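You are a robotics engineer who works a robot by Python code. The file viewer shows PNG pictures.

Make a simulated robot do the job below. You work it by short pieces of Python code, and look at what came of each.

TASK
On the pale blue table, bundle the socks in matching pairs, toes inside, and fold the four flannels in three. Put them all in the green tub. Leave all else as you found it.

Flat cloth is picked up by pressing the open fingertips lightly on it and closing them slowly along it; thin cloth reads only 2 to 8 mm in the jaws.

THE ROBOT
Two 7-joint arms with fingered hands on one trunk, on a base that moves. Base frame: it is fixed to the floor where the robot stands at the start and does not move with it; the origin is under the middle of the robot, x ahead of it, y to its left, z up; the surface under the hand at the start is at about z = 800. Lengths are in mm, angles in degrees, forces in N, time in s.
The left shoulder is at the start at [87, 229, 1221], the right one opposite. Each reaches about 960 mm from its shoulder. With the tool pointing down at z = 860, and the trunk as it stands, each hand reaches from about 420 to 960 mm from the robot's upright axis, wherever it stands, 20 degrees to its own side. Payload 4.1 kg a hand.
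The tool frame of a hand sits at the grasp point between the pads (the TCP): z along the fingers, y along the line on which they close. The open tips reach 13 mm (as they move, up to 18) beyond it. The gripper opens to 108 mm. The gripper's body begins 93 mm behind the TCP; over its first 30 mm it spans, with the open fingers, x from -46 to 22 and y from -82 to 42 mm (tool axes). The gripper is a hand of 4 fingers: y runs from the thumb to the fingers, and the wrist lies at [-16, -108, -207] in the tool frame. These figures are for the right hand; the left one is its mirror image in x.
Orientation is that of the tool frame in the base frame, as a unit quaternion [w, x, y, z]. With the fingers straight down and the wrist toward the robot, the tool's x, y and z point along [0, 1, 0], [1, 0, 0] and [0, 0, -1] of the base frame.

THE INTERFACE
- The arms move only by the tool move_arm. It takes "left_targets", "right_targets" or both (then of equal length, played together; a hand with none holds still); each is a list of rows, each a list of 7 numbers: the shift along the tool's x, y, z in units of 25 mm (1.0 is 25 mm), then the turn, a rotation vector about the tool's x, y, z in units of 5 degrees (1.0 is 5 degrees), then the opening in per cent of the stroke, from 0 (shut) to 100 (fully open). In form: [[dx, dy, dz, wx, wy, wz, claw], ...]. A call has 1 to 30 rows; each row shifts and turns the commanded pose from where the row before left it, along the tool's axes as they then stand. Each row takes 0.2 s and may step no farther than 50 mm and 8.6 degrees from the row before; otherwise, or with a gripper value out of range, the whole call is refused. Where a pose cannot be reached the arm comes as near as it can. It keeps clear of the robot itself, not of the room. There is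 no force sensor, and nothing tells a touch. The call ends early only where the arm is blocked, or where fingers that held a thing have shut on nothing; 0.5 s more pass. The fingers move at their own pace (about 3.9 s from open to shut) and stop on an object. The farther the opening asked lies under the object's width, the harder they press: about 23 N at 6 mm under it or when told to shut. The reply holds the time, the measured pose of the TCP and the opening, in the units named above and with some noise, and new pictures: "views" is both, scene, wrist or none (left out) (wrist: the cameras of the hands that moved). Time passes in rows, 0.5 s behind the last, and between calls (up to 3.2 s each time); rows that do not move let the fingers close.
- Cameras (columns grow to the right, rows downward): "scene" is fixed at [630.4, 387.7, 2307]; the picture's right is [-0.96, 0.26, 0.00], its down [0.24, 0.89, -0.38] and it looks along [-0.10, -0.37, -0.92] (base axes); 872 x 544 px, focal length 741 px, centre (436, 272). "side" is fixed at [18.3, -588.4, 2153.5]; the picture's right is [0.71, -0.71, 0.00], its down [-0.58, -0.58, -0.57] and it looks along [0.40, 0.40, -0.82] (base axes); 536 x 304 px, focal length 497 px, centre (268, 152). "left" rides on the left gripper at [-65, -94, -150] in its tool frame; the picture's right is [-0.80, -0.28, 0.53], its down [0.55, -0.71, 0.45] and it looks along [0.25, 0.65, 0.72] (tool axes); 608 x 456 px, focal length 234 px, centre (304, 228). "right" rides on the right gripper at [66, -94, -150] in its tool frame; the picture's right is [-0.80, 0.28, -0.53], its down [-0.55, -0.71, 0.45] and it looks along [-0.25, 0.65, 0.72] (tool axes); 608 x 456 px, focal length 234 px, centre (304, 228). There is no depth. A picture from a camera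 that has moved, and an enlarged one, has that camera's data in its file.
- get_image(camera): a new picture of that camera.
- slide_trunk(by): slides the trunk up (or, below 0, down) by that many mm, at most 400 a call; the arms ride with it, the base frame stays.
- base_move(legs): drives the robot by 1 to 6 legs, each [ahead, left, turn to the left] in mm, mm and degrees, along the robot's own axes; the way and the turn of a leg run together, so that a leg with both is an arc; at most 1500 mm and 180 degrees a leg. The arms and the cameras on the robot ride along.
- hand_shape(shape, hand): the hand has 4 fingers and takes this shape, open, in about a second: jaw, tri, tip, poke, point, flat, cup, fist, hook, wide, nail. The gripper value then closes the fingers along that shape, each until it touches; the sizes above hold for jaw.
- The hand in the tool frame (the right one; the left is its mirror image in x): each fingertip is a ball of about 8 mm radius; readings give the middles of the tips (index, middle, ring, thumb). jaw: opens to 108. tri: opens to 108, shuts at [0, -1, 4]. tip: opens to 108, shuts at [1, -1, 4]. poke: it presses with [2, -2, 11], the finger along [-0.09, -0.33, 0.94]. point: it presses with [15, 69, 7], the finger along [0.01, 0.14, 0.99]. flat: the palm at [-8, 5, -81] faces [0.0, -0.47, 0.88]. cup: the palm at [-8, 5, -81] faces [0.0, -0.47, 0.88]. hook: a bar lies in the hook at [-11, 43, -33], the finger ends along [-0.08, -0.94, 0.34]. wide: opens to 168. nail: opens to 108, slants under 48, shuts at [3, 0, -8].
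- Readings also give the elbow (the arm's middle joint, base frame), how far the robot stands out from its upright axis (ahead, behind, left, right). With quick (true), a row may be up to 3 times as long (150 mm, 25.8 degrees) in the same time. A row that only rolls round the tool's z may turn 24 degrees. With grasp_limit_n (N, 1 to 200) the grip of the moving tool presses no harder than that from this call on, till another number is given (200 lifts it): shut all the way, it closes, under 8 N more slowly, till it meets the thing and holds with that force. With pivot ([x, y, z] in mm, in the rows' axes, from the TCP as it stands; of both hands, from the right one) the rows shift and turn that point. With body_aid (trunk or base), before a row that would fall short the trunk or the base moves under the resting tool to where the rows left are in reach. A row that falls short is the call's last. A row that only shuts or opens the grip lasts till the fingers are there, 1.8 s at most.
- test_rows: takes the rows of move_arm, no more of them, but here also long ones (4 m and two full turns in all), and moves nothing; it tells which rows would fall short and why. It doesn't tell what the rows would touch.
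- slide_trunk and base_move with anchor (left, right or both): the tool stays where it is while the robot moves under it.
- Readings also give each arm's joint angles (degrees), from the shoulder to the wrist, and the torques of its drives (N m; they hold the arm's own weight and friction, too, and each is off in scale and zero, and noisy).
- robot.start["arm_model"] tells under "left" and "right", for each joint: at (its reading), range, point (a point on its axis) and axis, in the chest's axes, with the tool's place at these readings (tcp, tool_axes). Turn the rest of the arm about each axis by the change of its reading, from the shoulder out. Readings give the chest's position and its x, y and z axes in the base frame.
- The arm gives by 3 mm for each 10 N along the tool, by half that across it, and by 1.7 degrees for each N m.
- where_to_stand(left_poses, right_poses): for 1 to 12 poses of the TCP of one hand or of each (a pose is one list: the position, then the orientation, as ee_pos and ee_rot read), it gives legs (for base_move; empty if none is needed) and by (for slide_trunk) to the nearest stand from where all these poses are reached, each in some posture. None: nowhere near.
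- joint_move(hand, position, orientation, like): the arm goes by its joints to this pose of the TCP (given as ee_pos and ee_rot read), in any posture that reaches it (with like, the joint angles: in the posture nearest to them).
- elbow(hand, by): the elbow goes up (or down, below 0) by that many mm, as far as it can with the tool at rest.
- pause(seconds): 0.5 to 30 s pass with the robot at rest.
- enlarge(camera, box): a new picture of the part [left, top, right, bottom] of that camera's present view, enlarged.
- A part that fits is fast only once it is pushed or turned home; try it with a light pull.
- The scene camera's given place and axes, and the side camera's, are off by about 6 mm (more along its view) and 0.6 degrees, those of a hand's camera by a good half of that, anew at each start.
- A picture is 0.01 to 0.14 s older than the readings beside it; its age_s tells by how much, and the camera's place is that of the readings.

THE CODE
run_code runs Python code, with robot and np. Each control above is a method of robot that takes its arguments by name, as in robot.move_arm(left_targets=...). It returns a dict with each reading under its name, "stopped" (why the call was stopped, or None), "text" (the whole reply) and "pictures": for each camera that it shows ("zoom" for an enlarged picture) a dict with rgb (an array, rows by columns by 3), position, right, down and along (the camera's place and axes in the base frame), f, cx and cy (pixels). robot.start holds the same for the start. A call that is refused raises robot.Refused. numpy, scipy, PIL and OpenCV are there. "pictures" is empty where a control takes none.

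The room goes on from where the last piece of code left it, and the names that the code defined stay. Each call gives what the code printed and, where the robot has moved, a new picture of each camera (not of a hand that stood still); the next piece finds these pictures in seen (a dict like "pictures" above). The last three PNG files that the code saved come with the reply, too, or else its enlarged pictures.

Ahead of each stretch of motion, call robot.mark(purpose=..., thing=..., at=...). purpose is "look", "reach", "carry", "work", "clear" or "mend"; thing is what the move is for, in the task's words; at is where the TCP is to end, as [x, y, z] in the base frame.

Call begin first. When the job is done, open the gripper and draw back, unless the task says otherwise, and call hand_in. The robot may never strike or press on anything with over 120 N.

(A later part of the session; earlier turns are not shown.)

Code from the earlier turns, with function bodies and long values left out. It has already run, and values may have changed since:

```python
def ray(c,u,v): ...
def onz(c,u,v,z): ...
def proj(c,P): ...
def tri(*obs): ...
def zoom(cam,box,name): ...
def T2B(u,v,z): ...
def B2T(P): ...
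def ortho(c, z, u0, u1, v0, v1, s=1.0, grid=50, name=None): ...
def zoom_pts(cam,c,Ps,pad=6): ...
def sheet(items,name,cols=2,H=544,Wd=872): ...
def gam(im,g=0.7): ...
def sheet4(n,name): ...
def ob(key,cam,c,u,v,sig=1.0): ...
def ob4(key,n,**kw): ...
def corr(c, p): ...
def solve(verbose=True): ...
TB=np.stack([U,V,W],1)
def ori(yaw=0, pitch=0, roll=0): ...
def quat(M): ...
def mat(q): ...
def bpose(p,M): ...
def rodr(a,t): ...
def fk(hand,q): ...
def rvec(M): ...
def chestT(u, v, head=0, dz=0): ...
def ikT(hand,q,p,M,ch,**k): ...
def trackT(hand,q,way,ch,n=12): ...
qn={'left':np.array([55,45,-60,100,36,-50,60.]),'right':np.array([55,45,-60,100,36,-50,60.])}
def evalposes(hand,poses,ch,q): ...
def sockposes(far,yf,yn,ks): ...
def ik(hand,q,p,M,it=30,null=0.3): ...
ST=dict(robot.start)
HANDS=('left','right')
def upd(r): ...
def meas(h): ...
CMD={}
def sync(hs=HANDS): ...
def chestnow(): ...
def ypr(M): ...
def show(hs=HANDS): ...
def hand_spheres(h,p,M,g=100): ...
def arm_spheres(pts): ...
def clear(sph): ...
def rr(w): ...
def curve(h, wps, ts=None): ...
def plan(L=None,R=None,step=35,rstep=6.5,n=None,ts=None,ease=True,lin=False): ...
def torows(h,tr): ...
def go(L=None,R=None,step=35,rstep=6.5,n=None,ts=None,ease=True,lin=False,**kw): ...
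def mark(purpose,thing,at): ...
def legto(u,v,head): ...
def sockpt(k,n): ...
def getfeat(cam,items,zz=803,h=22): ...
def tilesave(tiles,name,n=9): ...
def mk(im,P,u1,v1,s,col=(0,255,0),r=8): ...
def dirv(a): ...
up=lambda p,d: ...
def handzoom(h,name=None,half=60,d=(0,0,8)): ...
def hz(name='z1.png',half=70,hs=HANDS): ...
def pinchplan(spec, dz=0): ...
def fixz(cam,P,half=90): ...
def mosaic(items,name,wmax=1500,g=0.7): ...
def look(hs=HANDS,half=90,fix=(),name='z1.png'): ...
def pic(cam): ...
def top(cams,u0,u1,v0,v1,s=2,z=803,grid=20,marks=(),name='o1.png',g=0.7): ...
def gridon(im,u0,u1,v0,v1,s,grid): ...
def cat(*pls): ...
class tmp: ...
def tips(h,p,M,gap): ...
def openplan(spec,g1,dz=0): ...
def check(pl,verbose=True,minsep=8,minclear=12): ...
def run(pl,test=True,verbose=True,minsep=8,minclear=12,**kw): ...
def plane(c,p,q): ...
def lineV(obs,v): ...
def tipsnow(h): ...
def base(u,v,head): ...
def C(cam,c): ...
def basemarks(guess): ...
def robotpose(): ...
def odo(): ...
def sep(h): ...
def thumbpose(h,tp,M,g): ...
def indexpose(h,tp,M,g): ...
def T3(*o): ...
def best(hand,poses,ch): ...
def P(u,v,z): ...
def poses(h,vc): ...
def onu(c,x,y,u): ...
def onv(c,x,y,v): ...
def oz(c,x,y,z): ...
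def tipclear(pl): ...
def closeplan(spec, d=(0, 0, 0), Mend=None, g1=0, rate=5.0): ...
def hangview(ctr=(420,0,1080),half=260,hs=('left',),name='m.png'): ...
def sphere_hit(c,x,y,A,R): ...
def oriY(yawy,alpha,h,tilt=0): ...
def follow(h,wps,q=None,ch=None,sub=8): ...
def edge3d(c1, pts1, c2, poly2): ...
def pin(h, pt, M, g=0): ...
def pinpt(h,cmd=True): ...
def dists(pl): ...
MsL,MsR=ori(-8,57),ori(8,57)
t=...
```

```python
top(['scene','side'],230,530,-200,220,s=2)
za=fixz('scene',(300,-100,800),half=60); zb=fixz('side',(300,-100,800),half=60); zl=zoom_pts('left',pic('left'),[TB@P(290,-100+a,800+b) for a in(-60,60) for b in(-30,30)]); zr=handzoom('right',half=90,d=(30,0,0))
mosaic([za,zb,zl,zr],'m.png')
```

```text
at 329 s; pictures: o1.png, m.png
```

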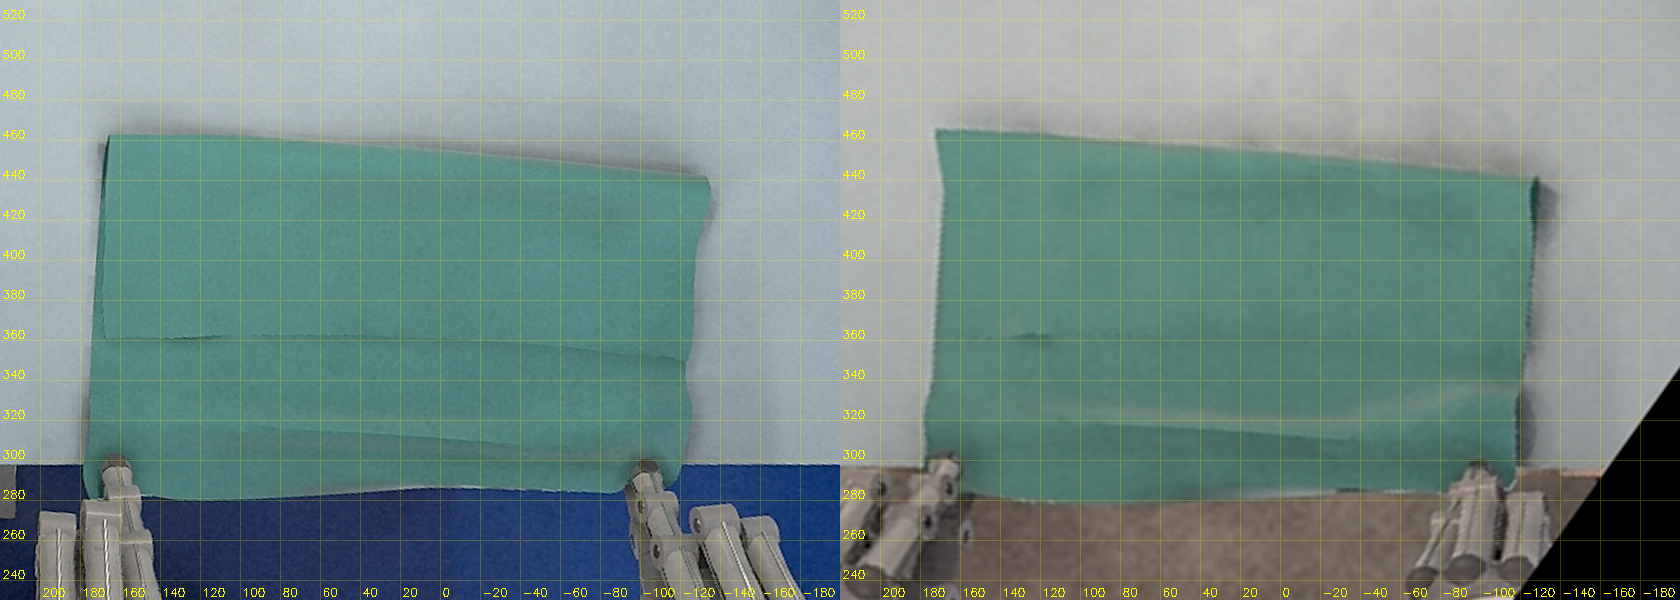

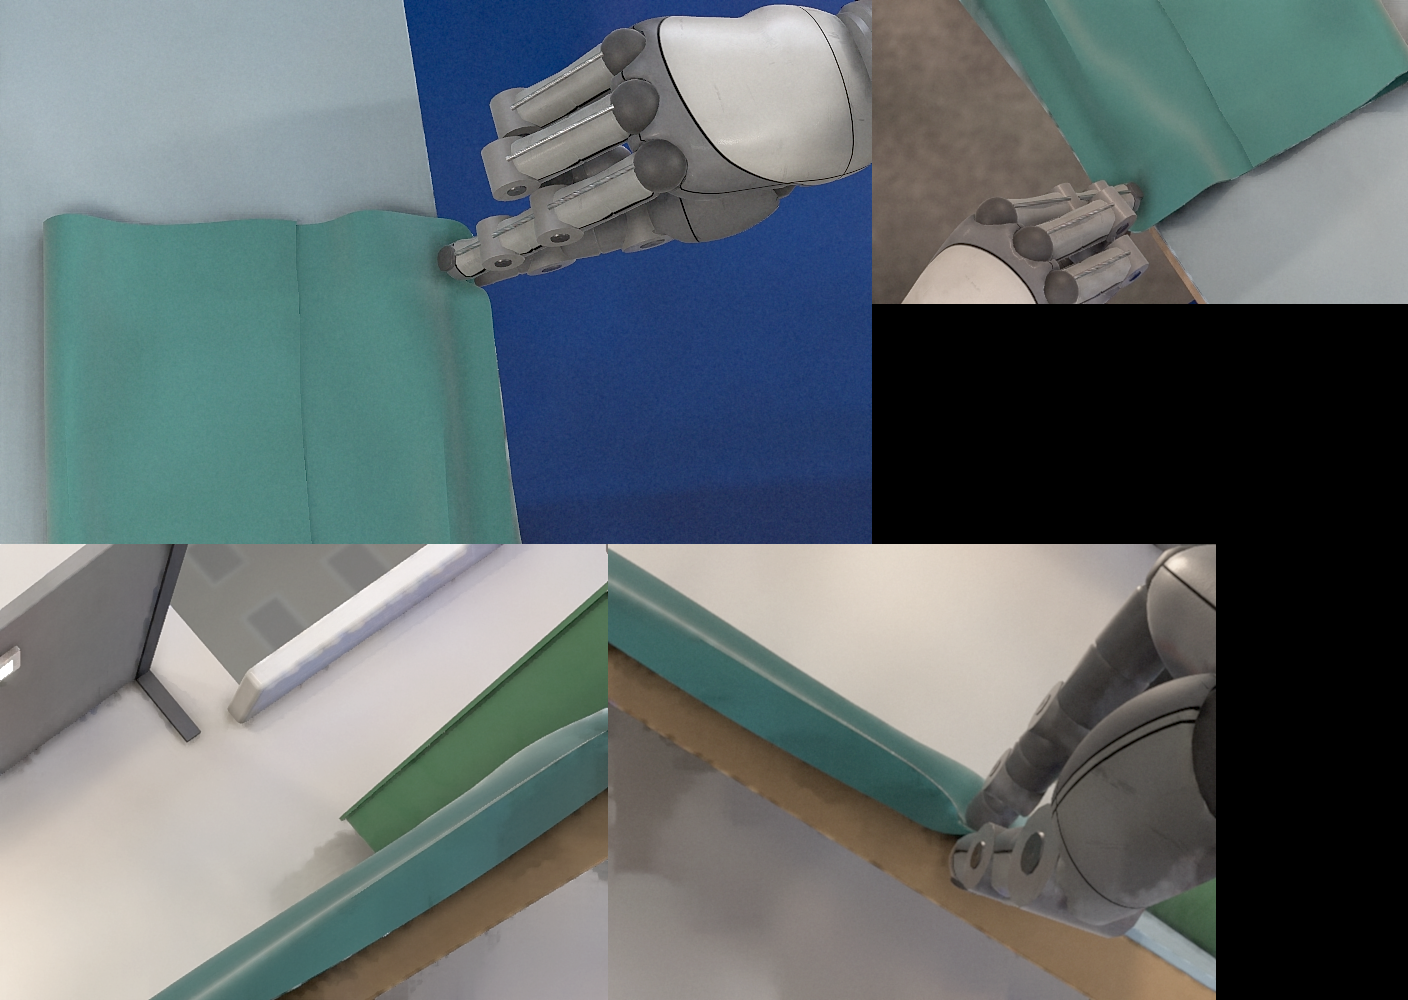

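```python
mark('work','teal flannel: fold the near third',(408,-110,820))
WL=[(300,163,842,45),(350,160,868,26),(400,156,852,8),(430,153,821,-3)]; WR=[(296,-101,835,45),(341,-103,858,26),(385,-106,845,8),(410,-109,819,-3)]
pl=plan(L=[pin('left',w[:3],ori(-8,w[3])) for w in WL],R=[pin('right',w[:3],ori(8,w[3])) for w in WR],step=22,rstep=6.5)
print(dists(pl),tipclear(pl)); run(pl,minclear=5); show(); print(sep('left'),sep('right'))
top(['scene','side'],260,530,-200,220,s=2); it,o=look(half=70)
```

```text
[265, 264, 264, 264, 264, 263, 263, 263, 263, 263, 263, 263] {'left': (5, 'table', 0, 1), 'right': (4, 'table', 0, 1)}
left 12 rows; clearance (46, 'table', 0) joint margin 33 err 0 q [44, 37, -78, 87, 20, -52, 74]
right 12 rows; clearance (42, 'table', 0) joint margin 0 err 0 q [17, -12, -2, 82, -11, -66, 1]
arms apart 95 at 11 | right hand would fall short: row 7, 8, 9, 10, 11, 12 (row 7: joint 5 at its end (1 is at the shoulder); short by 14.0 mm and 6.0 degrees; another posture of the arm reaches the last pose; with body_aid the robot looks for a place from which the rows are in reach) 
Traceback (most recent call last):
  File "code128", line 4, in <module>
    print(dists(pl),tipclear(pl)); run(pl,minclear=5); show(); print(sep('left'),sep('right'))
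                                   ~~~^^^^^^^^^^^^^^^
  File "code52", line 22, in run
    if test and not check(pl,verbose,minsep,minclear): raise RuntimeError('plan not safe; nothing moved')
                                                       ^^^^^^^^^^^^^^^^^^^^^^^^^^^^^^^^^^^^^^^^^^^^^^^^^^
RuntimeError: plan not safe; nothing moved
at 329 s; pictures: scene, side
```

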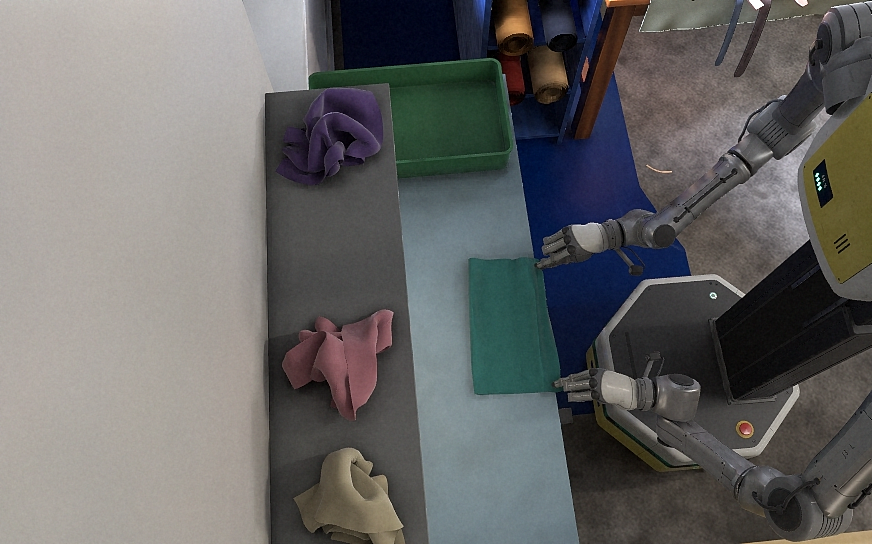

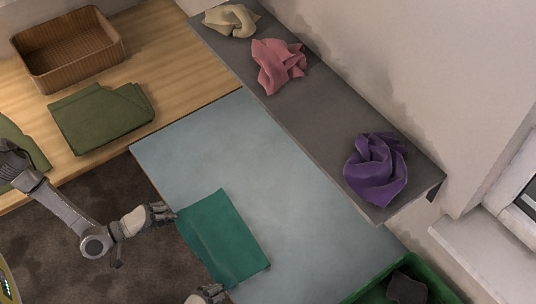

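```python
def rowsof(pl): return {h+'_targets':torows(h,tr)[:30] for h,tr in pl.items()}
t=robot.test_rows(**rowsof({'right':pl['right']})); print(t.keys()); print(t['text'])
for ys in[(8,8,8,8),(0,-5,-8,-8),(14,20,22,12),(16,24,26,14),(18,28,30,16),(20,34,36,20),(12,16,16,8)]:
    p2=plan(R=[pin('right',w[:3],ori(y,w[3])) for w,y in zip(WR,ys)],step=22,rstep=6.5)
    t=robot.test_rows(**rowsof(p2)); print(ys,t['text'][:330].replace('\n',' | '))
```

```text
dict_keys(['stopped', 'text', 'right hand would fall short', 'right fingertips at the last pose, as now bent (base frame)', 'pictures'])
right hand would fall short: row 7, 8, 9, 10, 11, 12 (row 7: joint 5 at its end (1 is at the shoulder); short by 14.0 mm and 6.0 degrees; another posture of the arm reaches the last pose; with body_aid the robot looks for a place from which the rows are in reach)
right fingertips at the last pose, as now bent (base frame): [[391.0, -173.0, 820.0], [388.0, -184.0, 883.0], [385.0, -202.0, 893.0], [376.0, -175.0, 821.0]]
(8, 8, 8, 8) right hand would fall short: row 6, 7, 8, 9, 10, 11 (row 6: joint 5 at its end (1 is at the shoulder); short by 6.0 mm and 2.0 degrees; another posture of the arm reaches the last pose; with body_aid the robot looks for a place from which the rows are in reach) | right fingertips at the last pose, as now bent (base frame): [[392.0
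(0, -5, -8, -8) right hand would fall short: row 8, 9, 10, 11, 12 (row 8: joint 5 at its end (1 is at the shoulder); short by 10.0 mm and 4.0 degrees; another posture of the arm reaches the last pose; with body_aid the robot looks for a place from which the rows are in reach) | right fingertips at the last pose, as now bent (base frame): [[392.0,
(14, 20, 22, 12) every row is in reach | right fingertips at the last pose, as now bent (base frame): [[391.0, -173.0, 820.0], [388.0, -184.0, 883.0], [387.0, -202.0, 893.0], [376.0, -176.0, 821.0]]
(16, 24, 26, 14) every row is in reach | right fingertips at the last pose, as now bent (base frame): [[391.0, -173.0, 820.0], [389.0, -184.0, 883.0], [388.0, -202.0, 893.0], [376.0, -176.0, 821.0]]
(18, 28, 30, 16) every row is in reach | right fingertips at the last pose, as now bent (base frame): [[392.0, -172.0, 820.0], [389.0, -184.0, 883.0], [389.0, -202.0, 893.0], [376.0, -177.0, 821.0]]
(20, 34, 36, 20) every row is in reach | right fingertips at the last pose, as now bent (base frame): [[391.0, -172.0, 820.0], [390.0, -183.0, 883.0], [391.0, -201.0, 893.0], [376.0, -177.0, 821.0]]
(12, 16, 16, 8) every row is in reach | right fingertips at the last pose, as now bent (base frame): [[392.0, -173.0, 820.0], [388.0, -184.0, 883.0], [385.0, -202.0, 893.0], [376.0, -175.0, 821.0]]
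at 329 s; pictures: scene, side
```

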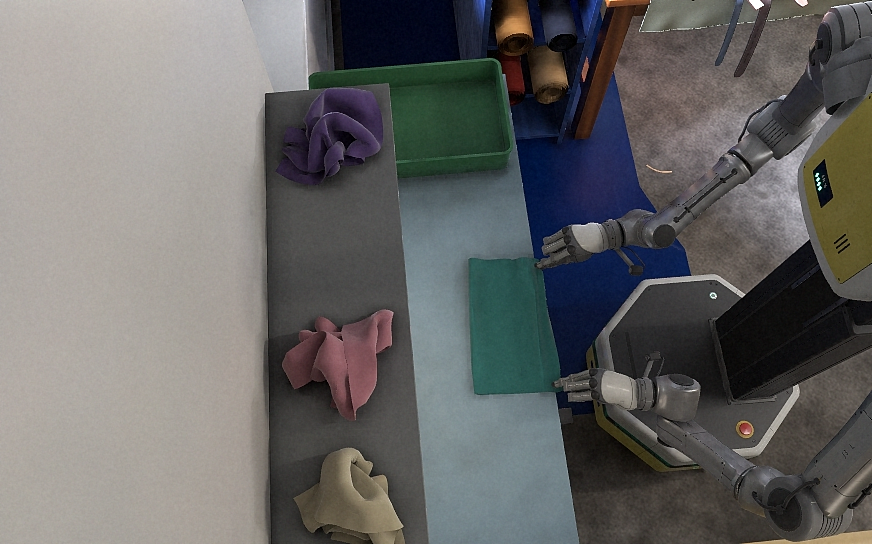

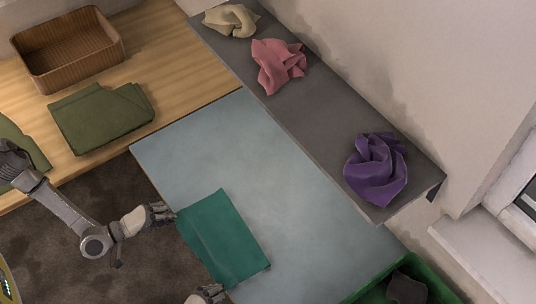

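```python
pl=plan(L=[pin('left',w[:3],ori(-8,w[3])) for w in WL],R=[pin('right',w[:3],ori(y,w[3])) for w,y in zip(WR,(15,22,22,10))],step=22,rstep=6.0)
print(dists(pl),tipclear(pl)); run(pl,minclear=5); show(); print(sep('left'),sep('right'))
top(['scene','side'],260,530,-200,220,s=2); it,o=look(half=70)
```

```text
[265, 264, 264, 264, 264, 263, 263, 263, 263, 262, 263, 263, 263] {'left': (5, 'table', 0, 1), 'right': (3, 'table', 0, 1)}
left 13 rows; clearance (45, 'table', 0) joint margin 32 err 0 q [44, 37, -78, 87, 20, -52, 74]
right 13 rows; clearance (41, 'table', 0) joint margin 2 err 0 q [18, -14, 1, 82, -11, -66, -4]
arms apart 98 at 12 | every row is in reach 
left at [432.6 153.6 825.7] ypr [-8.2 -2.8 -0.4] err [ 2.2 -0.5  1.2] gap 0.0 q [47, 38, -83, 88, 20, -51, 79] elbow [ 143.  428. 1161.]
right at [ 411.6 -109.1  824.1] ypr [11.2 -3.8 -0.3] err [1.2 1.  1.6] gap 0.0 q [20, 13, -32, 87, 7, -66, 27] elbow [  12. -280. 1014.]
t 332.7 chest [-220.   26. 1360.] head -0.2 stopped None
14.4 16.8
at 333 s; pictures: scene, right, left, side, o1.png, z1.png
```

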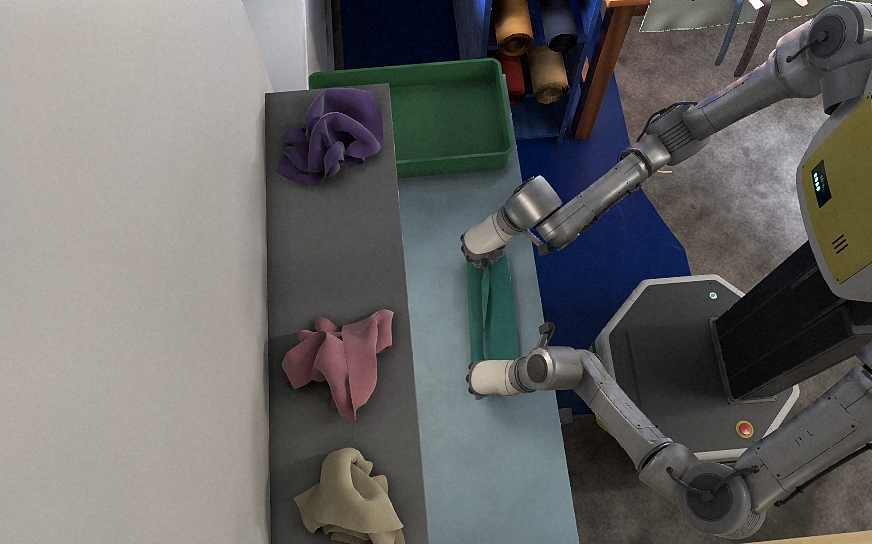

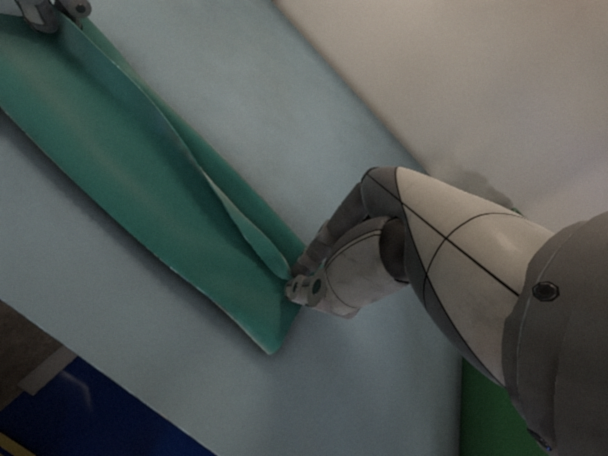

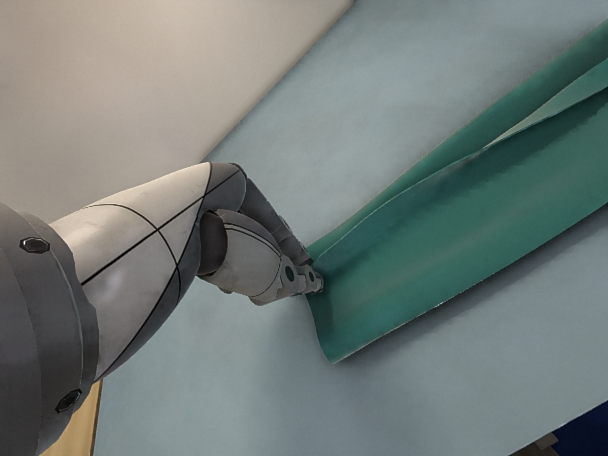

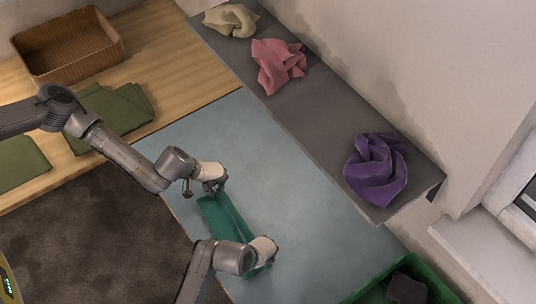

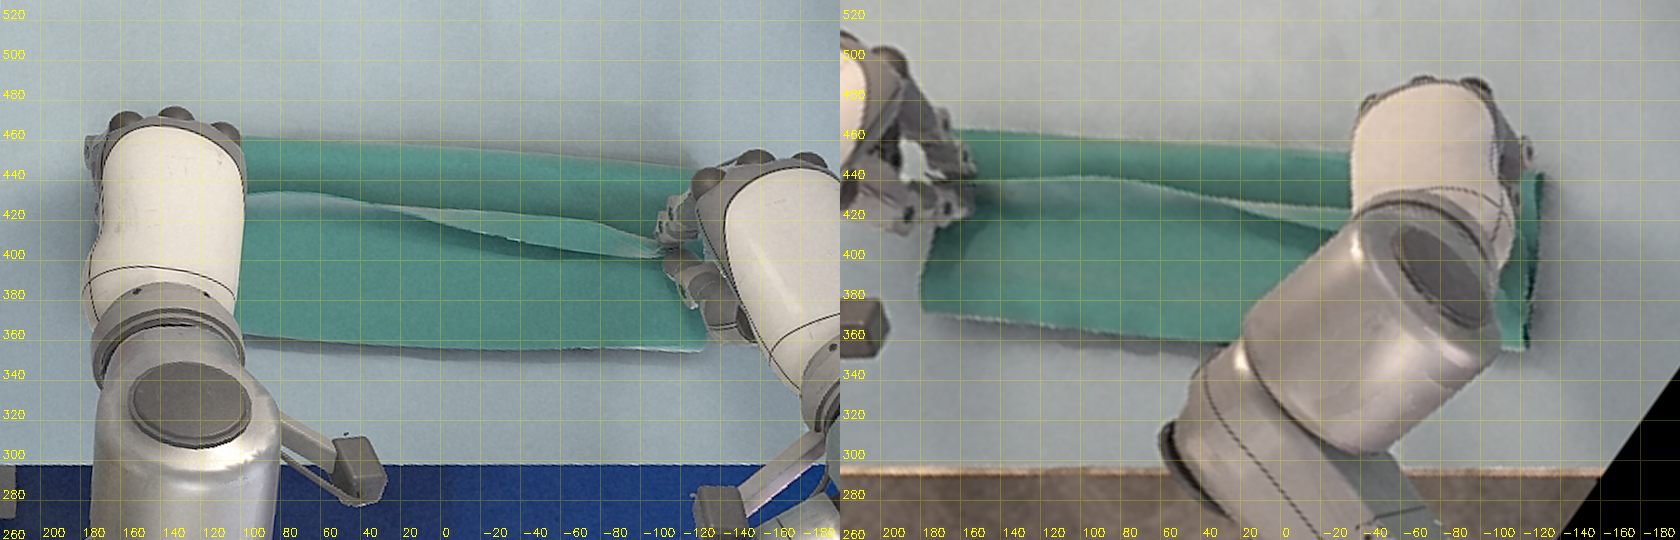

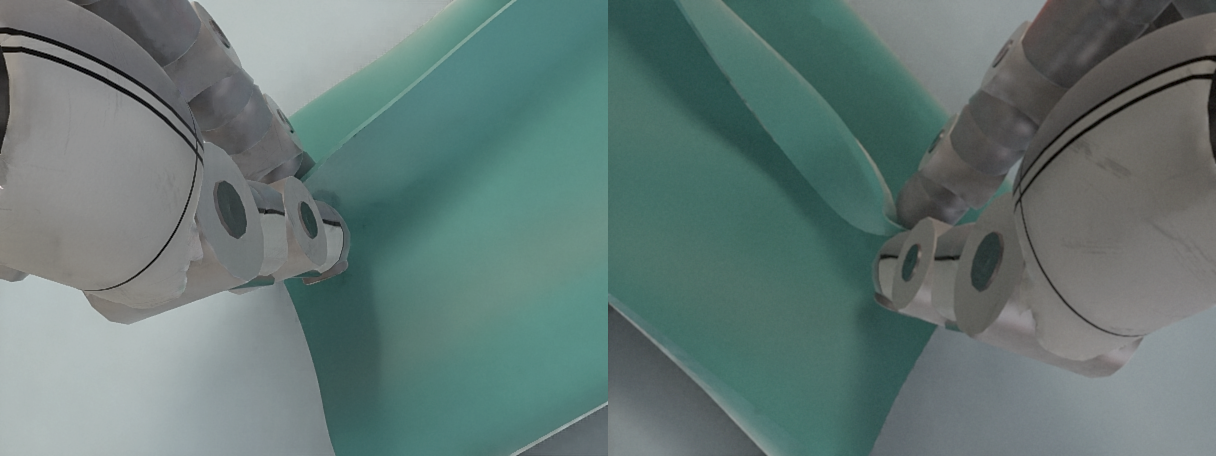

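```python
mark('clear','teal flannel',(420,-110,850))
with tmp() as t:
    t.add(closeplan({'left':'thumb','right':'thumb'},d={'left':(6,0,1),'right':(10,0,1)},g1=25))
    pL,pR=CMD['left'][0],CMD['right'][0]
    t.add(plan(L=[(pL+[10,0,8],ori(-8,0),35),(pL+[-5,2,38],ori(-8,14),45)],R=[(pR+[14,0,6],ori(10,0),35),(pR+[0,-2,38],ori(10,14),45)],n=4))
run(t.pl,minclear=5,verbose=False); show()
top(['scene','side'],260,530,-200,220,s=2); it,o=look(half=150)
```

```text
left at [444.8 152.7 863.7] ypr [-7.8 14.1 -0.2] err [ 1.2 -0.5  0.9] gap 45.4 q [40, 40, -77, 92, -6, -51, 89] elbow [ 107.  449. 1134.]
right at [ 433.6 -106.9  862.2] ypr [11.3 13.2 -0.6] err [1.2 1.9 1.4] gap 45.6 q [15, 13, -30, 92, -4, -52, 30] elbow [ -23. -284. 1000.]
t 335.6 chest [-221.   26. 1359.] head -0.2 stopped None
at 336 s; pictures: scene, right, left, side, o1.png, z1.png
```

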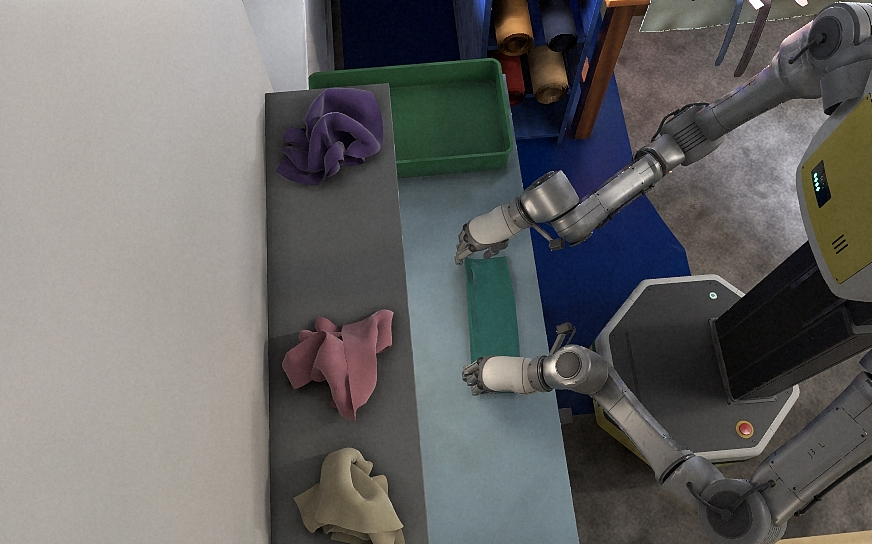

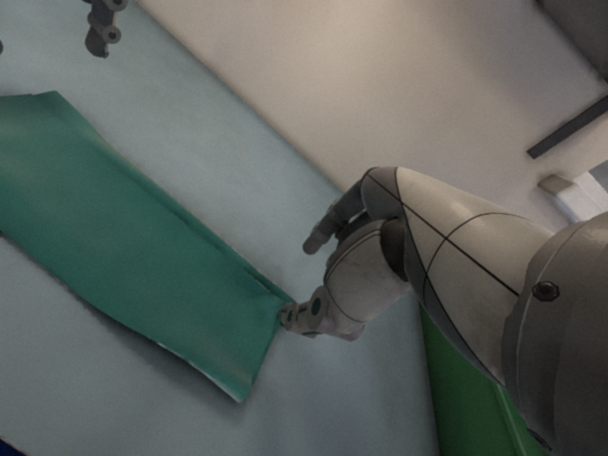

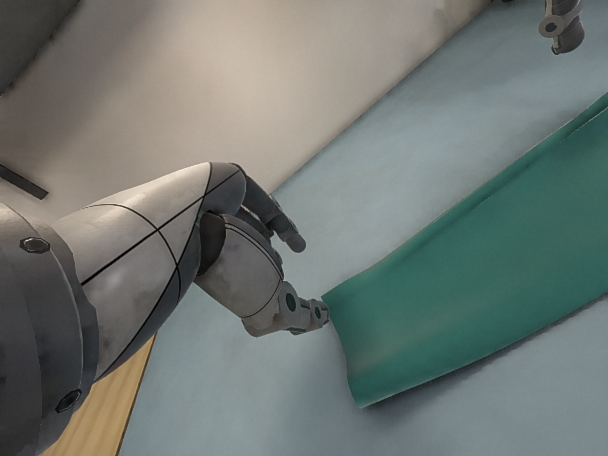

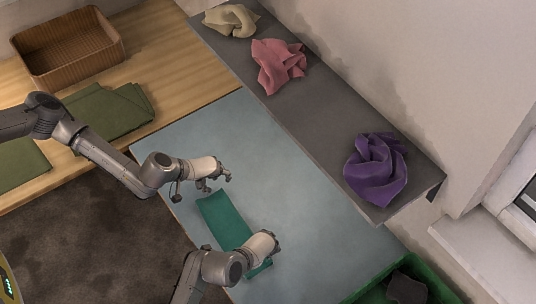

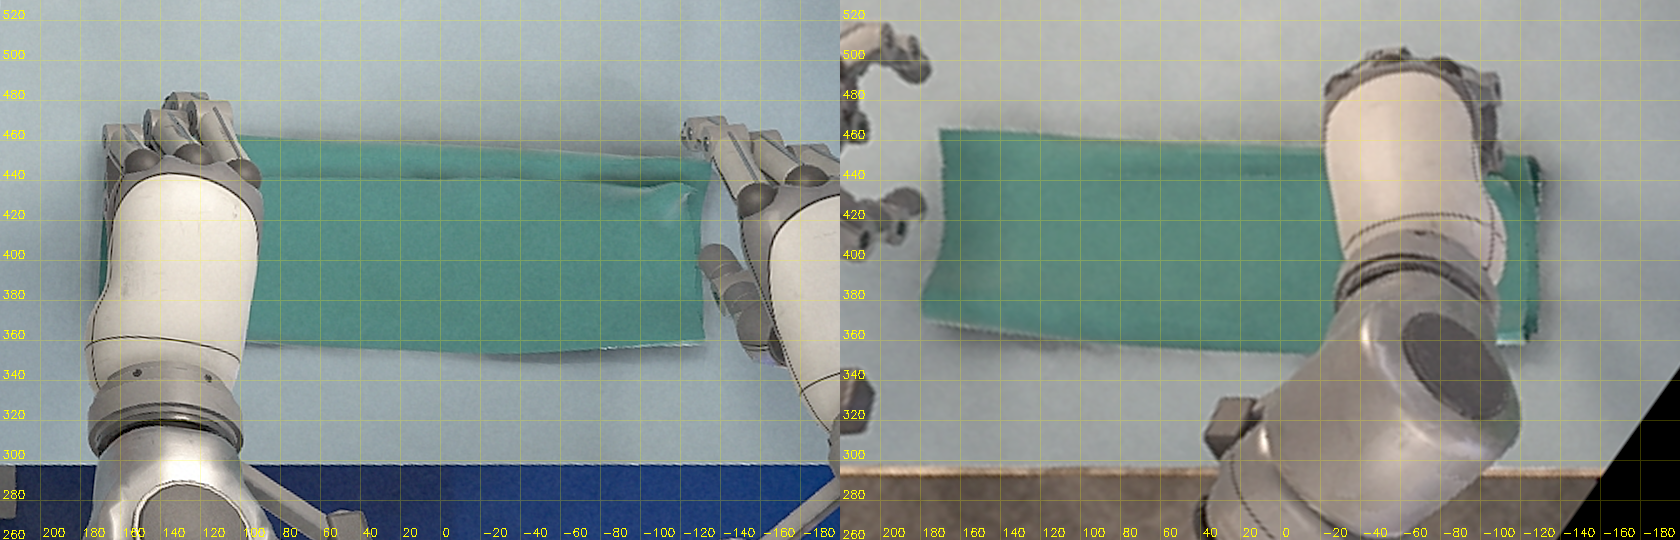

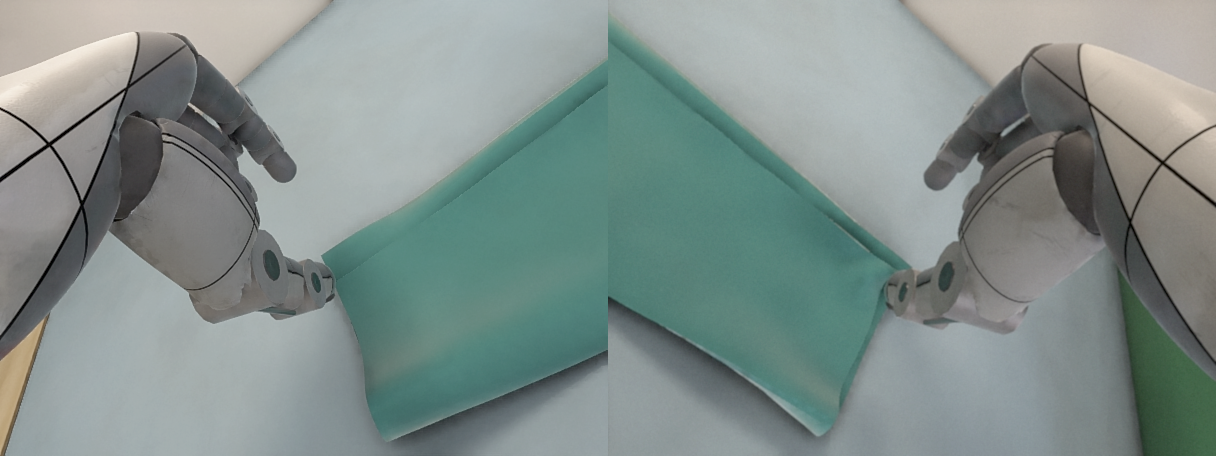

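```python
qL,qR=[np.array(ST[h+'_joint angles']) for h in('left','right')]
res=[]
for bu,bv,hd in[(-30,-150,-50),(-60,-100,-60),(-60,-150,-50),(-80,-200,-40),(-40,-200,-45),(-40,-120,-55),(-90,-150,-45),(-40,-250,-35)]:
  for dz in(100,170):
    ch=chestT(bu,bv,hd,dz)
    L=best('left',[(P(608,v,z),ori(-88,p_)) for v,z,p_ in[(-560,990,10),(-500,825,20),(-390,825,0)]],ch)
    R=best('right',[(P(405,v,z),ori(-60,p_)) for v,z,p_ in[(-560,990,10),(-500,825,20),(-390,825,0)]],ch)
    print((bu,bv,hd,dz),L,R)
```

```text
(-30, -150, -50, 100) [44, 55, 41] [9, 22, 13]
(-30, -150, -50, 170) [49, 68, 50] [14, 21, 16]
(-60, -100, -60, 100) [48, 60, 44] [23, 16, 12]
(-60, -100, -60, 170) [54, 68, 54] [26, 13, 9]
(-60, -150, -50, 100) [49, 60, 45] [12, 20, 16]
(-60, -150, -50, 170) [54, 69, 55] [17, 18, 13]
(-80, -200, -40, 100) [55, 54, 51] [3, 20, 11]
(-80, -200, -40, 170) [60, 53, 61] [9, 19, 15]
(-40, -200, -45, 100) [42, 55, 41] [1, 19, 9]
(-40, -200, -45, 170) [48, 67, 50] [8, 19, 14]
(-40, -120, -55, 100) [46, 58, 42] [16, 21, 17]
(-40, -120, -55, 170) [51, 70, 52] [21, 18, 14]
(-90, -150, -45, 100) [60, 55, 54] [12, 21, 17]
(-90, -150, -45, 170) [65, 53, 64] [17, 19, 15]
(-40, -250, -35, 100) [44, 56, 43] [8, 18, 4]
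(-40, -250, -35, 170) [50, 58, 52] [9, 20, 15]
at 336 s; pictures: none, as the robot has not moved
```

```python
for bu,bv,hd in[(-220,20,-45),(-200,-40,-45),(-180,-80,-45),(-160,-60,-55),(-160,-120,-45),(-200,-120,-40),(-200,-160,-35),(-220,-200,-25),(-140,-80,-55),(-180,-100,-55),(-220,-120,-50)]:
    ch=chestT(bu,bv,hd,170)
    L=best('left',[(P(608,v,z),ori(-80,p_)) for v,z,p_ in[(-560,990,10),(-555,895,10),(-500,825,25),(-390,825,0)]],ch)
    o=evalposes('right',[(P(405,v,z),ori(-55,p_)) for v,z,p_ in[(-560,990,10),(-555,895,10),(-500,825,25),(-390,825,0)]],ch,qn['right'])
    print((bu,bv,hd),L,[round(x[0]) for x in o],o[1][1].round().astype(int).tolist())
```

```text
(-220, 20, -45) [-159, -185, -202, -117] [26, -18, -25, -25] [77, -7, -147, 24, 86, -31, 99]
(-200, -40, -45) [-71, -130, -113, -44] [29, 21, 9, 6] [60, -2, -73, 38, 11, -56, 87]
(-180, -80, -45) [-8, -55, -53, 37] [31, 24, 12, 9] [55, 1, -71, 52, 5, -66, 89]
(-160, -60, -55) [55, 33, 24, 59] [22, 14, 1, 0] [61, -9, -80, 39, 12, -56, 88]
(-160, -120, -45) [55, 33, 21, 58] [31, 25, 14, 10] [52, 2, -71, 61, 2, -73, 90]
(-200, -120, -40) [-25, -64, -78, -13] [32, 26, 13, 9] [53, 3, -70, 55, 4, -71, 91]
(-200, -160, -35) [-18, -69, -88, -16] [26, 29, 16, 13] [49, 6, -67, 63, 0, -78, 93]
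(-220, -200, -25) [-71, -106, -154, -69] [19, 30, 21, 18] [44, 12, -61, 70, -3, -85, 95]
(-140, -80, -55) [66, 53, 43, 69] [24, 18, 7, 4] [57, -5, -77, 51, 7, -63, 89]
(-180, -100, -55) [59, 40, 27, 59] [17, 8, -40, -66] [64, -15, -85, 34, 16, -56, 91]
(-220, -120, -50) [33, -43, -46, 34] [16, 5, -23, -98] [70, -18, -103, 23, 37, -50, 96]
at 336 s; pictures: none, as the robot has not moved
```

```python
mark('reach','teal flannel (folded)',(292,-65,802))
def ip(h,u,v,z,yaw,pit,g=46,dz=0): return indexpose(h,(u,v,z+dz),ori(yaw,pit),g)
eR=-1.5
with tmp() as t:
    t.add(plan(L=[ip('left',420,139,838,-2,2),ip('left',405,138,811,0,-2)],R=[ip('right',412,-72,838,22,2),ip('right',396,-66,811+eR,26,-2)],step=25))
    S_=[(352,-1),(335,14),(318,34),(301,50)]
    t.add(plan(L=[ip('left',u,138,811,0,p_) for u,p_ in S_],R=[ip('right',u,-66,811+eR,26,p_) for u,p_ in S_],step=20,rstep=7))
print(tipclear(t.pl))
for h in HANDS: print([ (tips(h,p,M,g*1.08)[1][[0,2]]).round().astype(int).tolist() for p,M,g in t.pl[h]])
check(t.pl,minclear=5)
```

```text
{'left': (4, 'table', 5, 0), 'right': (2, 'table', 13, 0)}
[[403, 852], [385, 850], [367, 843], [352, 835], [343, 822], [339, 814], [329, 814], [312, 814], [294, 813], [282, 811], [275, 803], [270, 795], [267, 787], [265, 780], [263, 774], [260, 768], [259, 763], [258, 761]]
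[[394, 850], [379, 849], [363, 843], [350, 835], [342, 821], [338, 813], [330, 813], [316, 812], [301, 812], [290, 809], [283, 801], [278, 793], [274, 786], [272, 779], [269, 772], [267, 766], [265, 762], [264, 760]]
left 18 rows; clearance (33, 'table', 15) joint margin 40 err 0 q [14, 29, -81, 75, -77, -73, 131]
right 18 rows; clearance (29, 'table', 16) joint margin 28 err 0 q [-14, 5, -25, 82, -14, 20, 12]
arms apart 72 at 7 | every row is in reach
at 336 s; pictures: scene, side
```

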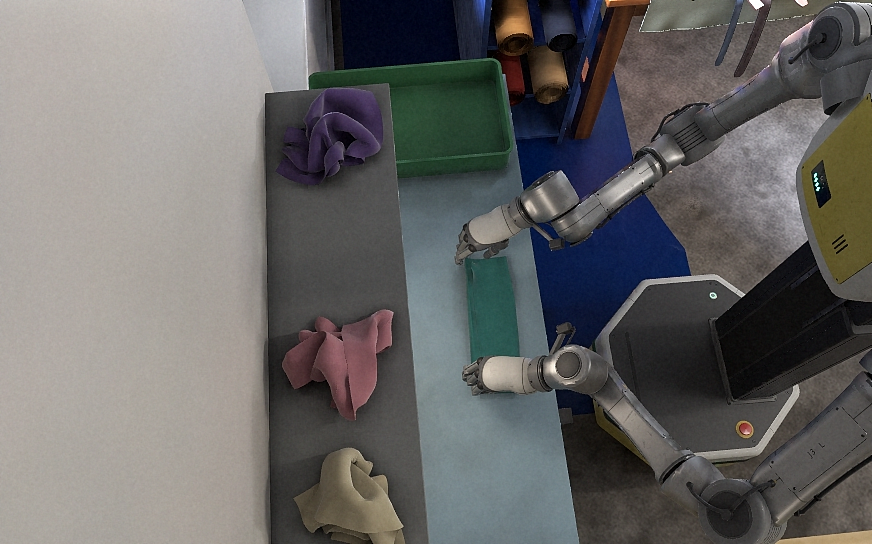

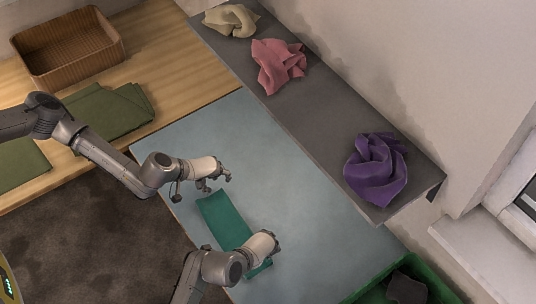

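```python
r=upd(robot.elbow(hand='right',by=130)); print(r['stopped']); g_=CMD['right'][2]; sync(); CMD['right'][2]=g_; CMD['left'][2]=45; show()
eR=-0.5
with tmp() as t:
    t.add(plan(L=[ip('left',420,139,838,-2,2),ip('left',405,138,810.5,0,-2)],R=[ip('right',412,-72,838,22,2),ip('right',396,-66,810.5+eR,26,-2)],step=25))
    S_=[(352,-1),(335,14),(318,34),(301,50)]
    t.add(plan(L=[ip('left',u,138,810.5,0,p_) for u,p_ in S_],R=[ip('right',u,-66,810.5+eR,26,p_) for u,p_ in S_],step=20,rstep=7))
run(t.pl,minclear=5); show()
for h in HANDS: print(tipsnow(h)[[0,3]].round(1))
top(['scene','side'],230,470,-200,220,s=2); it,o=look(half=70)
```

```text
None
left at [445.  152.7 863.6] ypr [-7.8 14.  -0.2] err [0. 0. 0.] gap 45.4 q [40, 40, -77, 92, -6, -51, 89] elbow [ 107.  449. 1134.]
right at [ 433.3 -106.7  862. ] ypr [11.4 13.1 -0.4] err [0. 0. 0.] gap 45.6 q [39, 40, -77, 93, -6, -48, 86] elbow [  97. -419. 1133.]
t 337.2 chest [-220.   26. 1359.] head -0.3 stopped None
left 18 rows; clearance (33, 'table', 15) joint margin 40 err 0 q [14, 29, -81, 75, -77, -73, 131]
right 18 rows; clearance (30, 'table', 16) joint margin 18 err 0 q [10, 34, -62, 75, -115, -40, 154]
arms apart 72 at 7 | every row is in reach 
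left at [276.1 139.5 788.2] ypr [-0.1 50.  -0. ] err [-0.7  0.2  0.3] gap 48.1 q [18, 30, -88, 75, -72, -78, 132] elbow [ -20.  413. 1031.]
right at [280.1 -77.4 787.6] ypr [25.8 50.1  0.1] err [0.3 0.4 0.2] gap 47.8 q [11, 35, -64, 74, -113, -42, 155] elbow [ -62. -414. 1038.]
t 341.4 chest [-222.   25. 1360.] head -0.2 stopped None
[[300.5 139.8 811.1]
 [257.7 142.3 760.7]]
[[301.7 -66.9 809. ]
 [264.7 -87.9 760.3]]
at 341 s; pictures: scene, right, left, side, o1.png, z1.png
```

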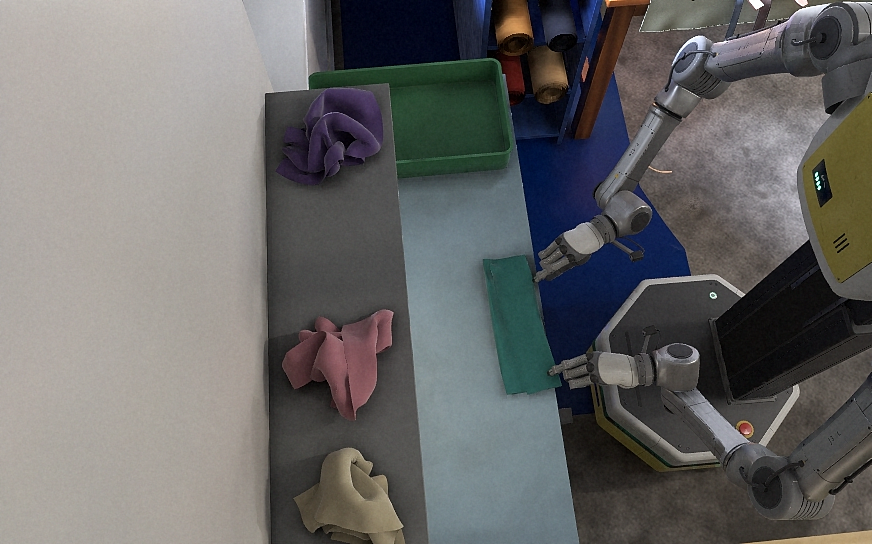

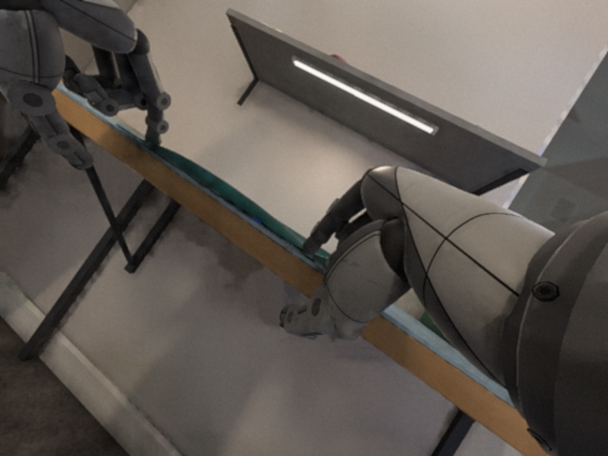

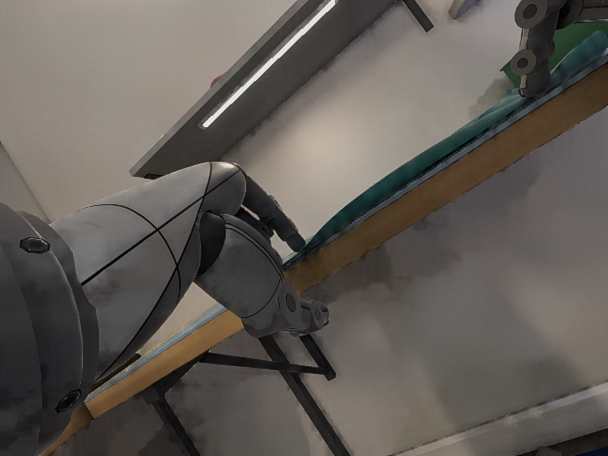

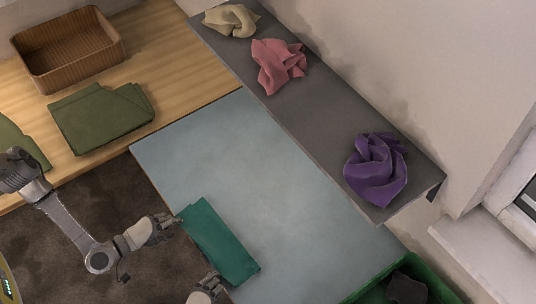

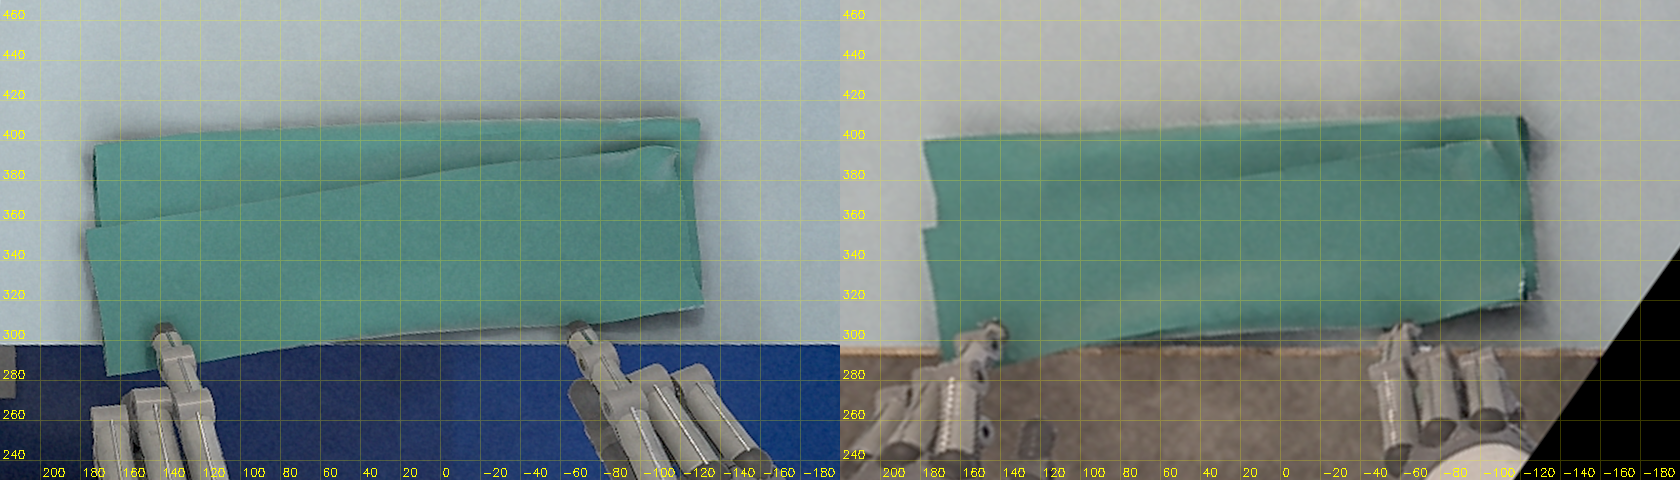

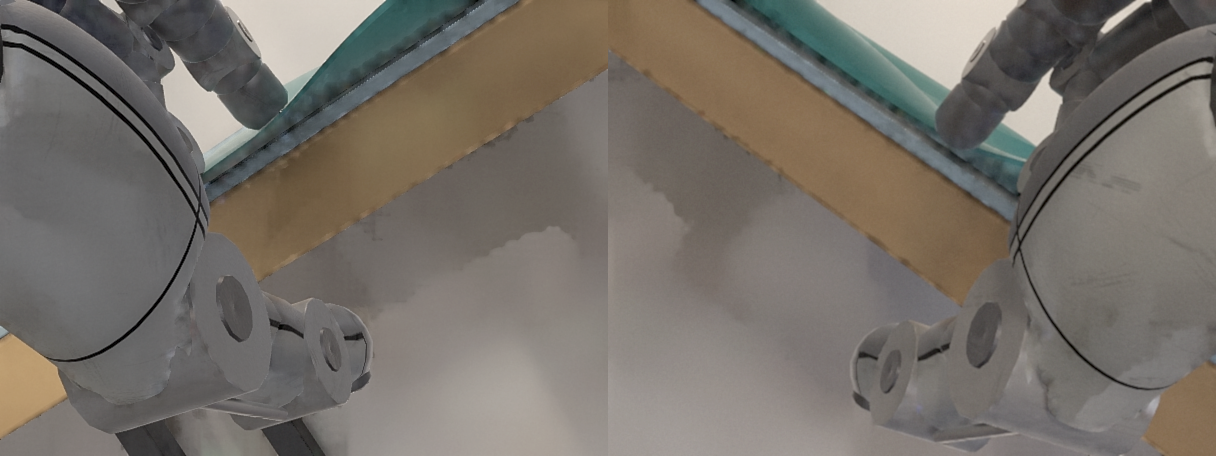

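```python
mark('mend','teal flannel (folded)',(292,-65,802))
with tmp() as t:
    t.add(plan(L=[ip('left',305,139,824,0,50),ip('left',323,139,826,0,50),ip('left',325,139,809.5,0,50)],R=[ip('right',306,-66,828,22,50,62),ip('right',339,-66,830,22,50,62),ip('right',342,-66,810,22,50,62)],n=7))
    t.add(plan(L=[ip('left',302,139,809.5,0,50)],R=[ip('right',302,-66,810,22,50,62)],n=4))
print(tipclear(t.pl)); run(t.pl,minclear=5); show()
for h in HANDS: print(tipsnow(h)[[0,3]].round(1))
top(['scene','side'],230,470,-200,220,s=2); it,o=look(half=70)
```

```text
{'left': (2, 'table', 6, 0), 'right': (-3, 'table', 4, 1)}
left 11 rows; clearance (25, 'table', 6) joint margin 38 err 0 q [14, 29, -80, 74, -77, -72, 132]
right 11 rows; clearance (18, 'table', 6) joint margin 21 err 0 q [12, 34, -70, 73, -104, -48, 148]
arms apart 93 at 4 | every row is in reach 
left at [277.4 140.6 787.1] ypr [-0.1 50.  -0. ] err [-0.5  0.3  0.2] gap 49.0 q [18, 30, -88, 75, -72, -78, 132] elbow [ -19.  413. 1031.]
right at [275.4 -78.1 780.9] ypr [22. 50.  0.] err [0.4 0.2 0.1] gap 71.4 q [8, 32, -61, 73, -112, -43, 151] elbow [ -81. -401. 1027.]
t 344.0 chest [-223.   25. 1359.] head -0.2 stopped None
[[301.8 140.9 810. ]
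 [258.9 143.4 759.6]]
[[302.4 -67.9 810.3]
 [254.  -91.2 747.7]]
at 344 s; pictures: scene, right, side, o1.png, z1.png
```

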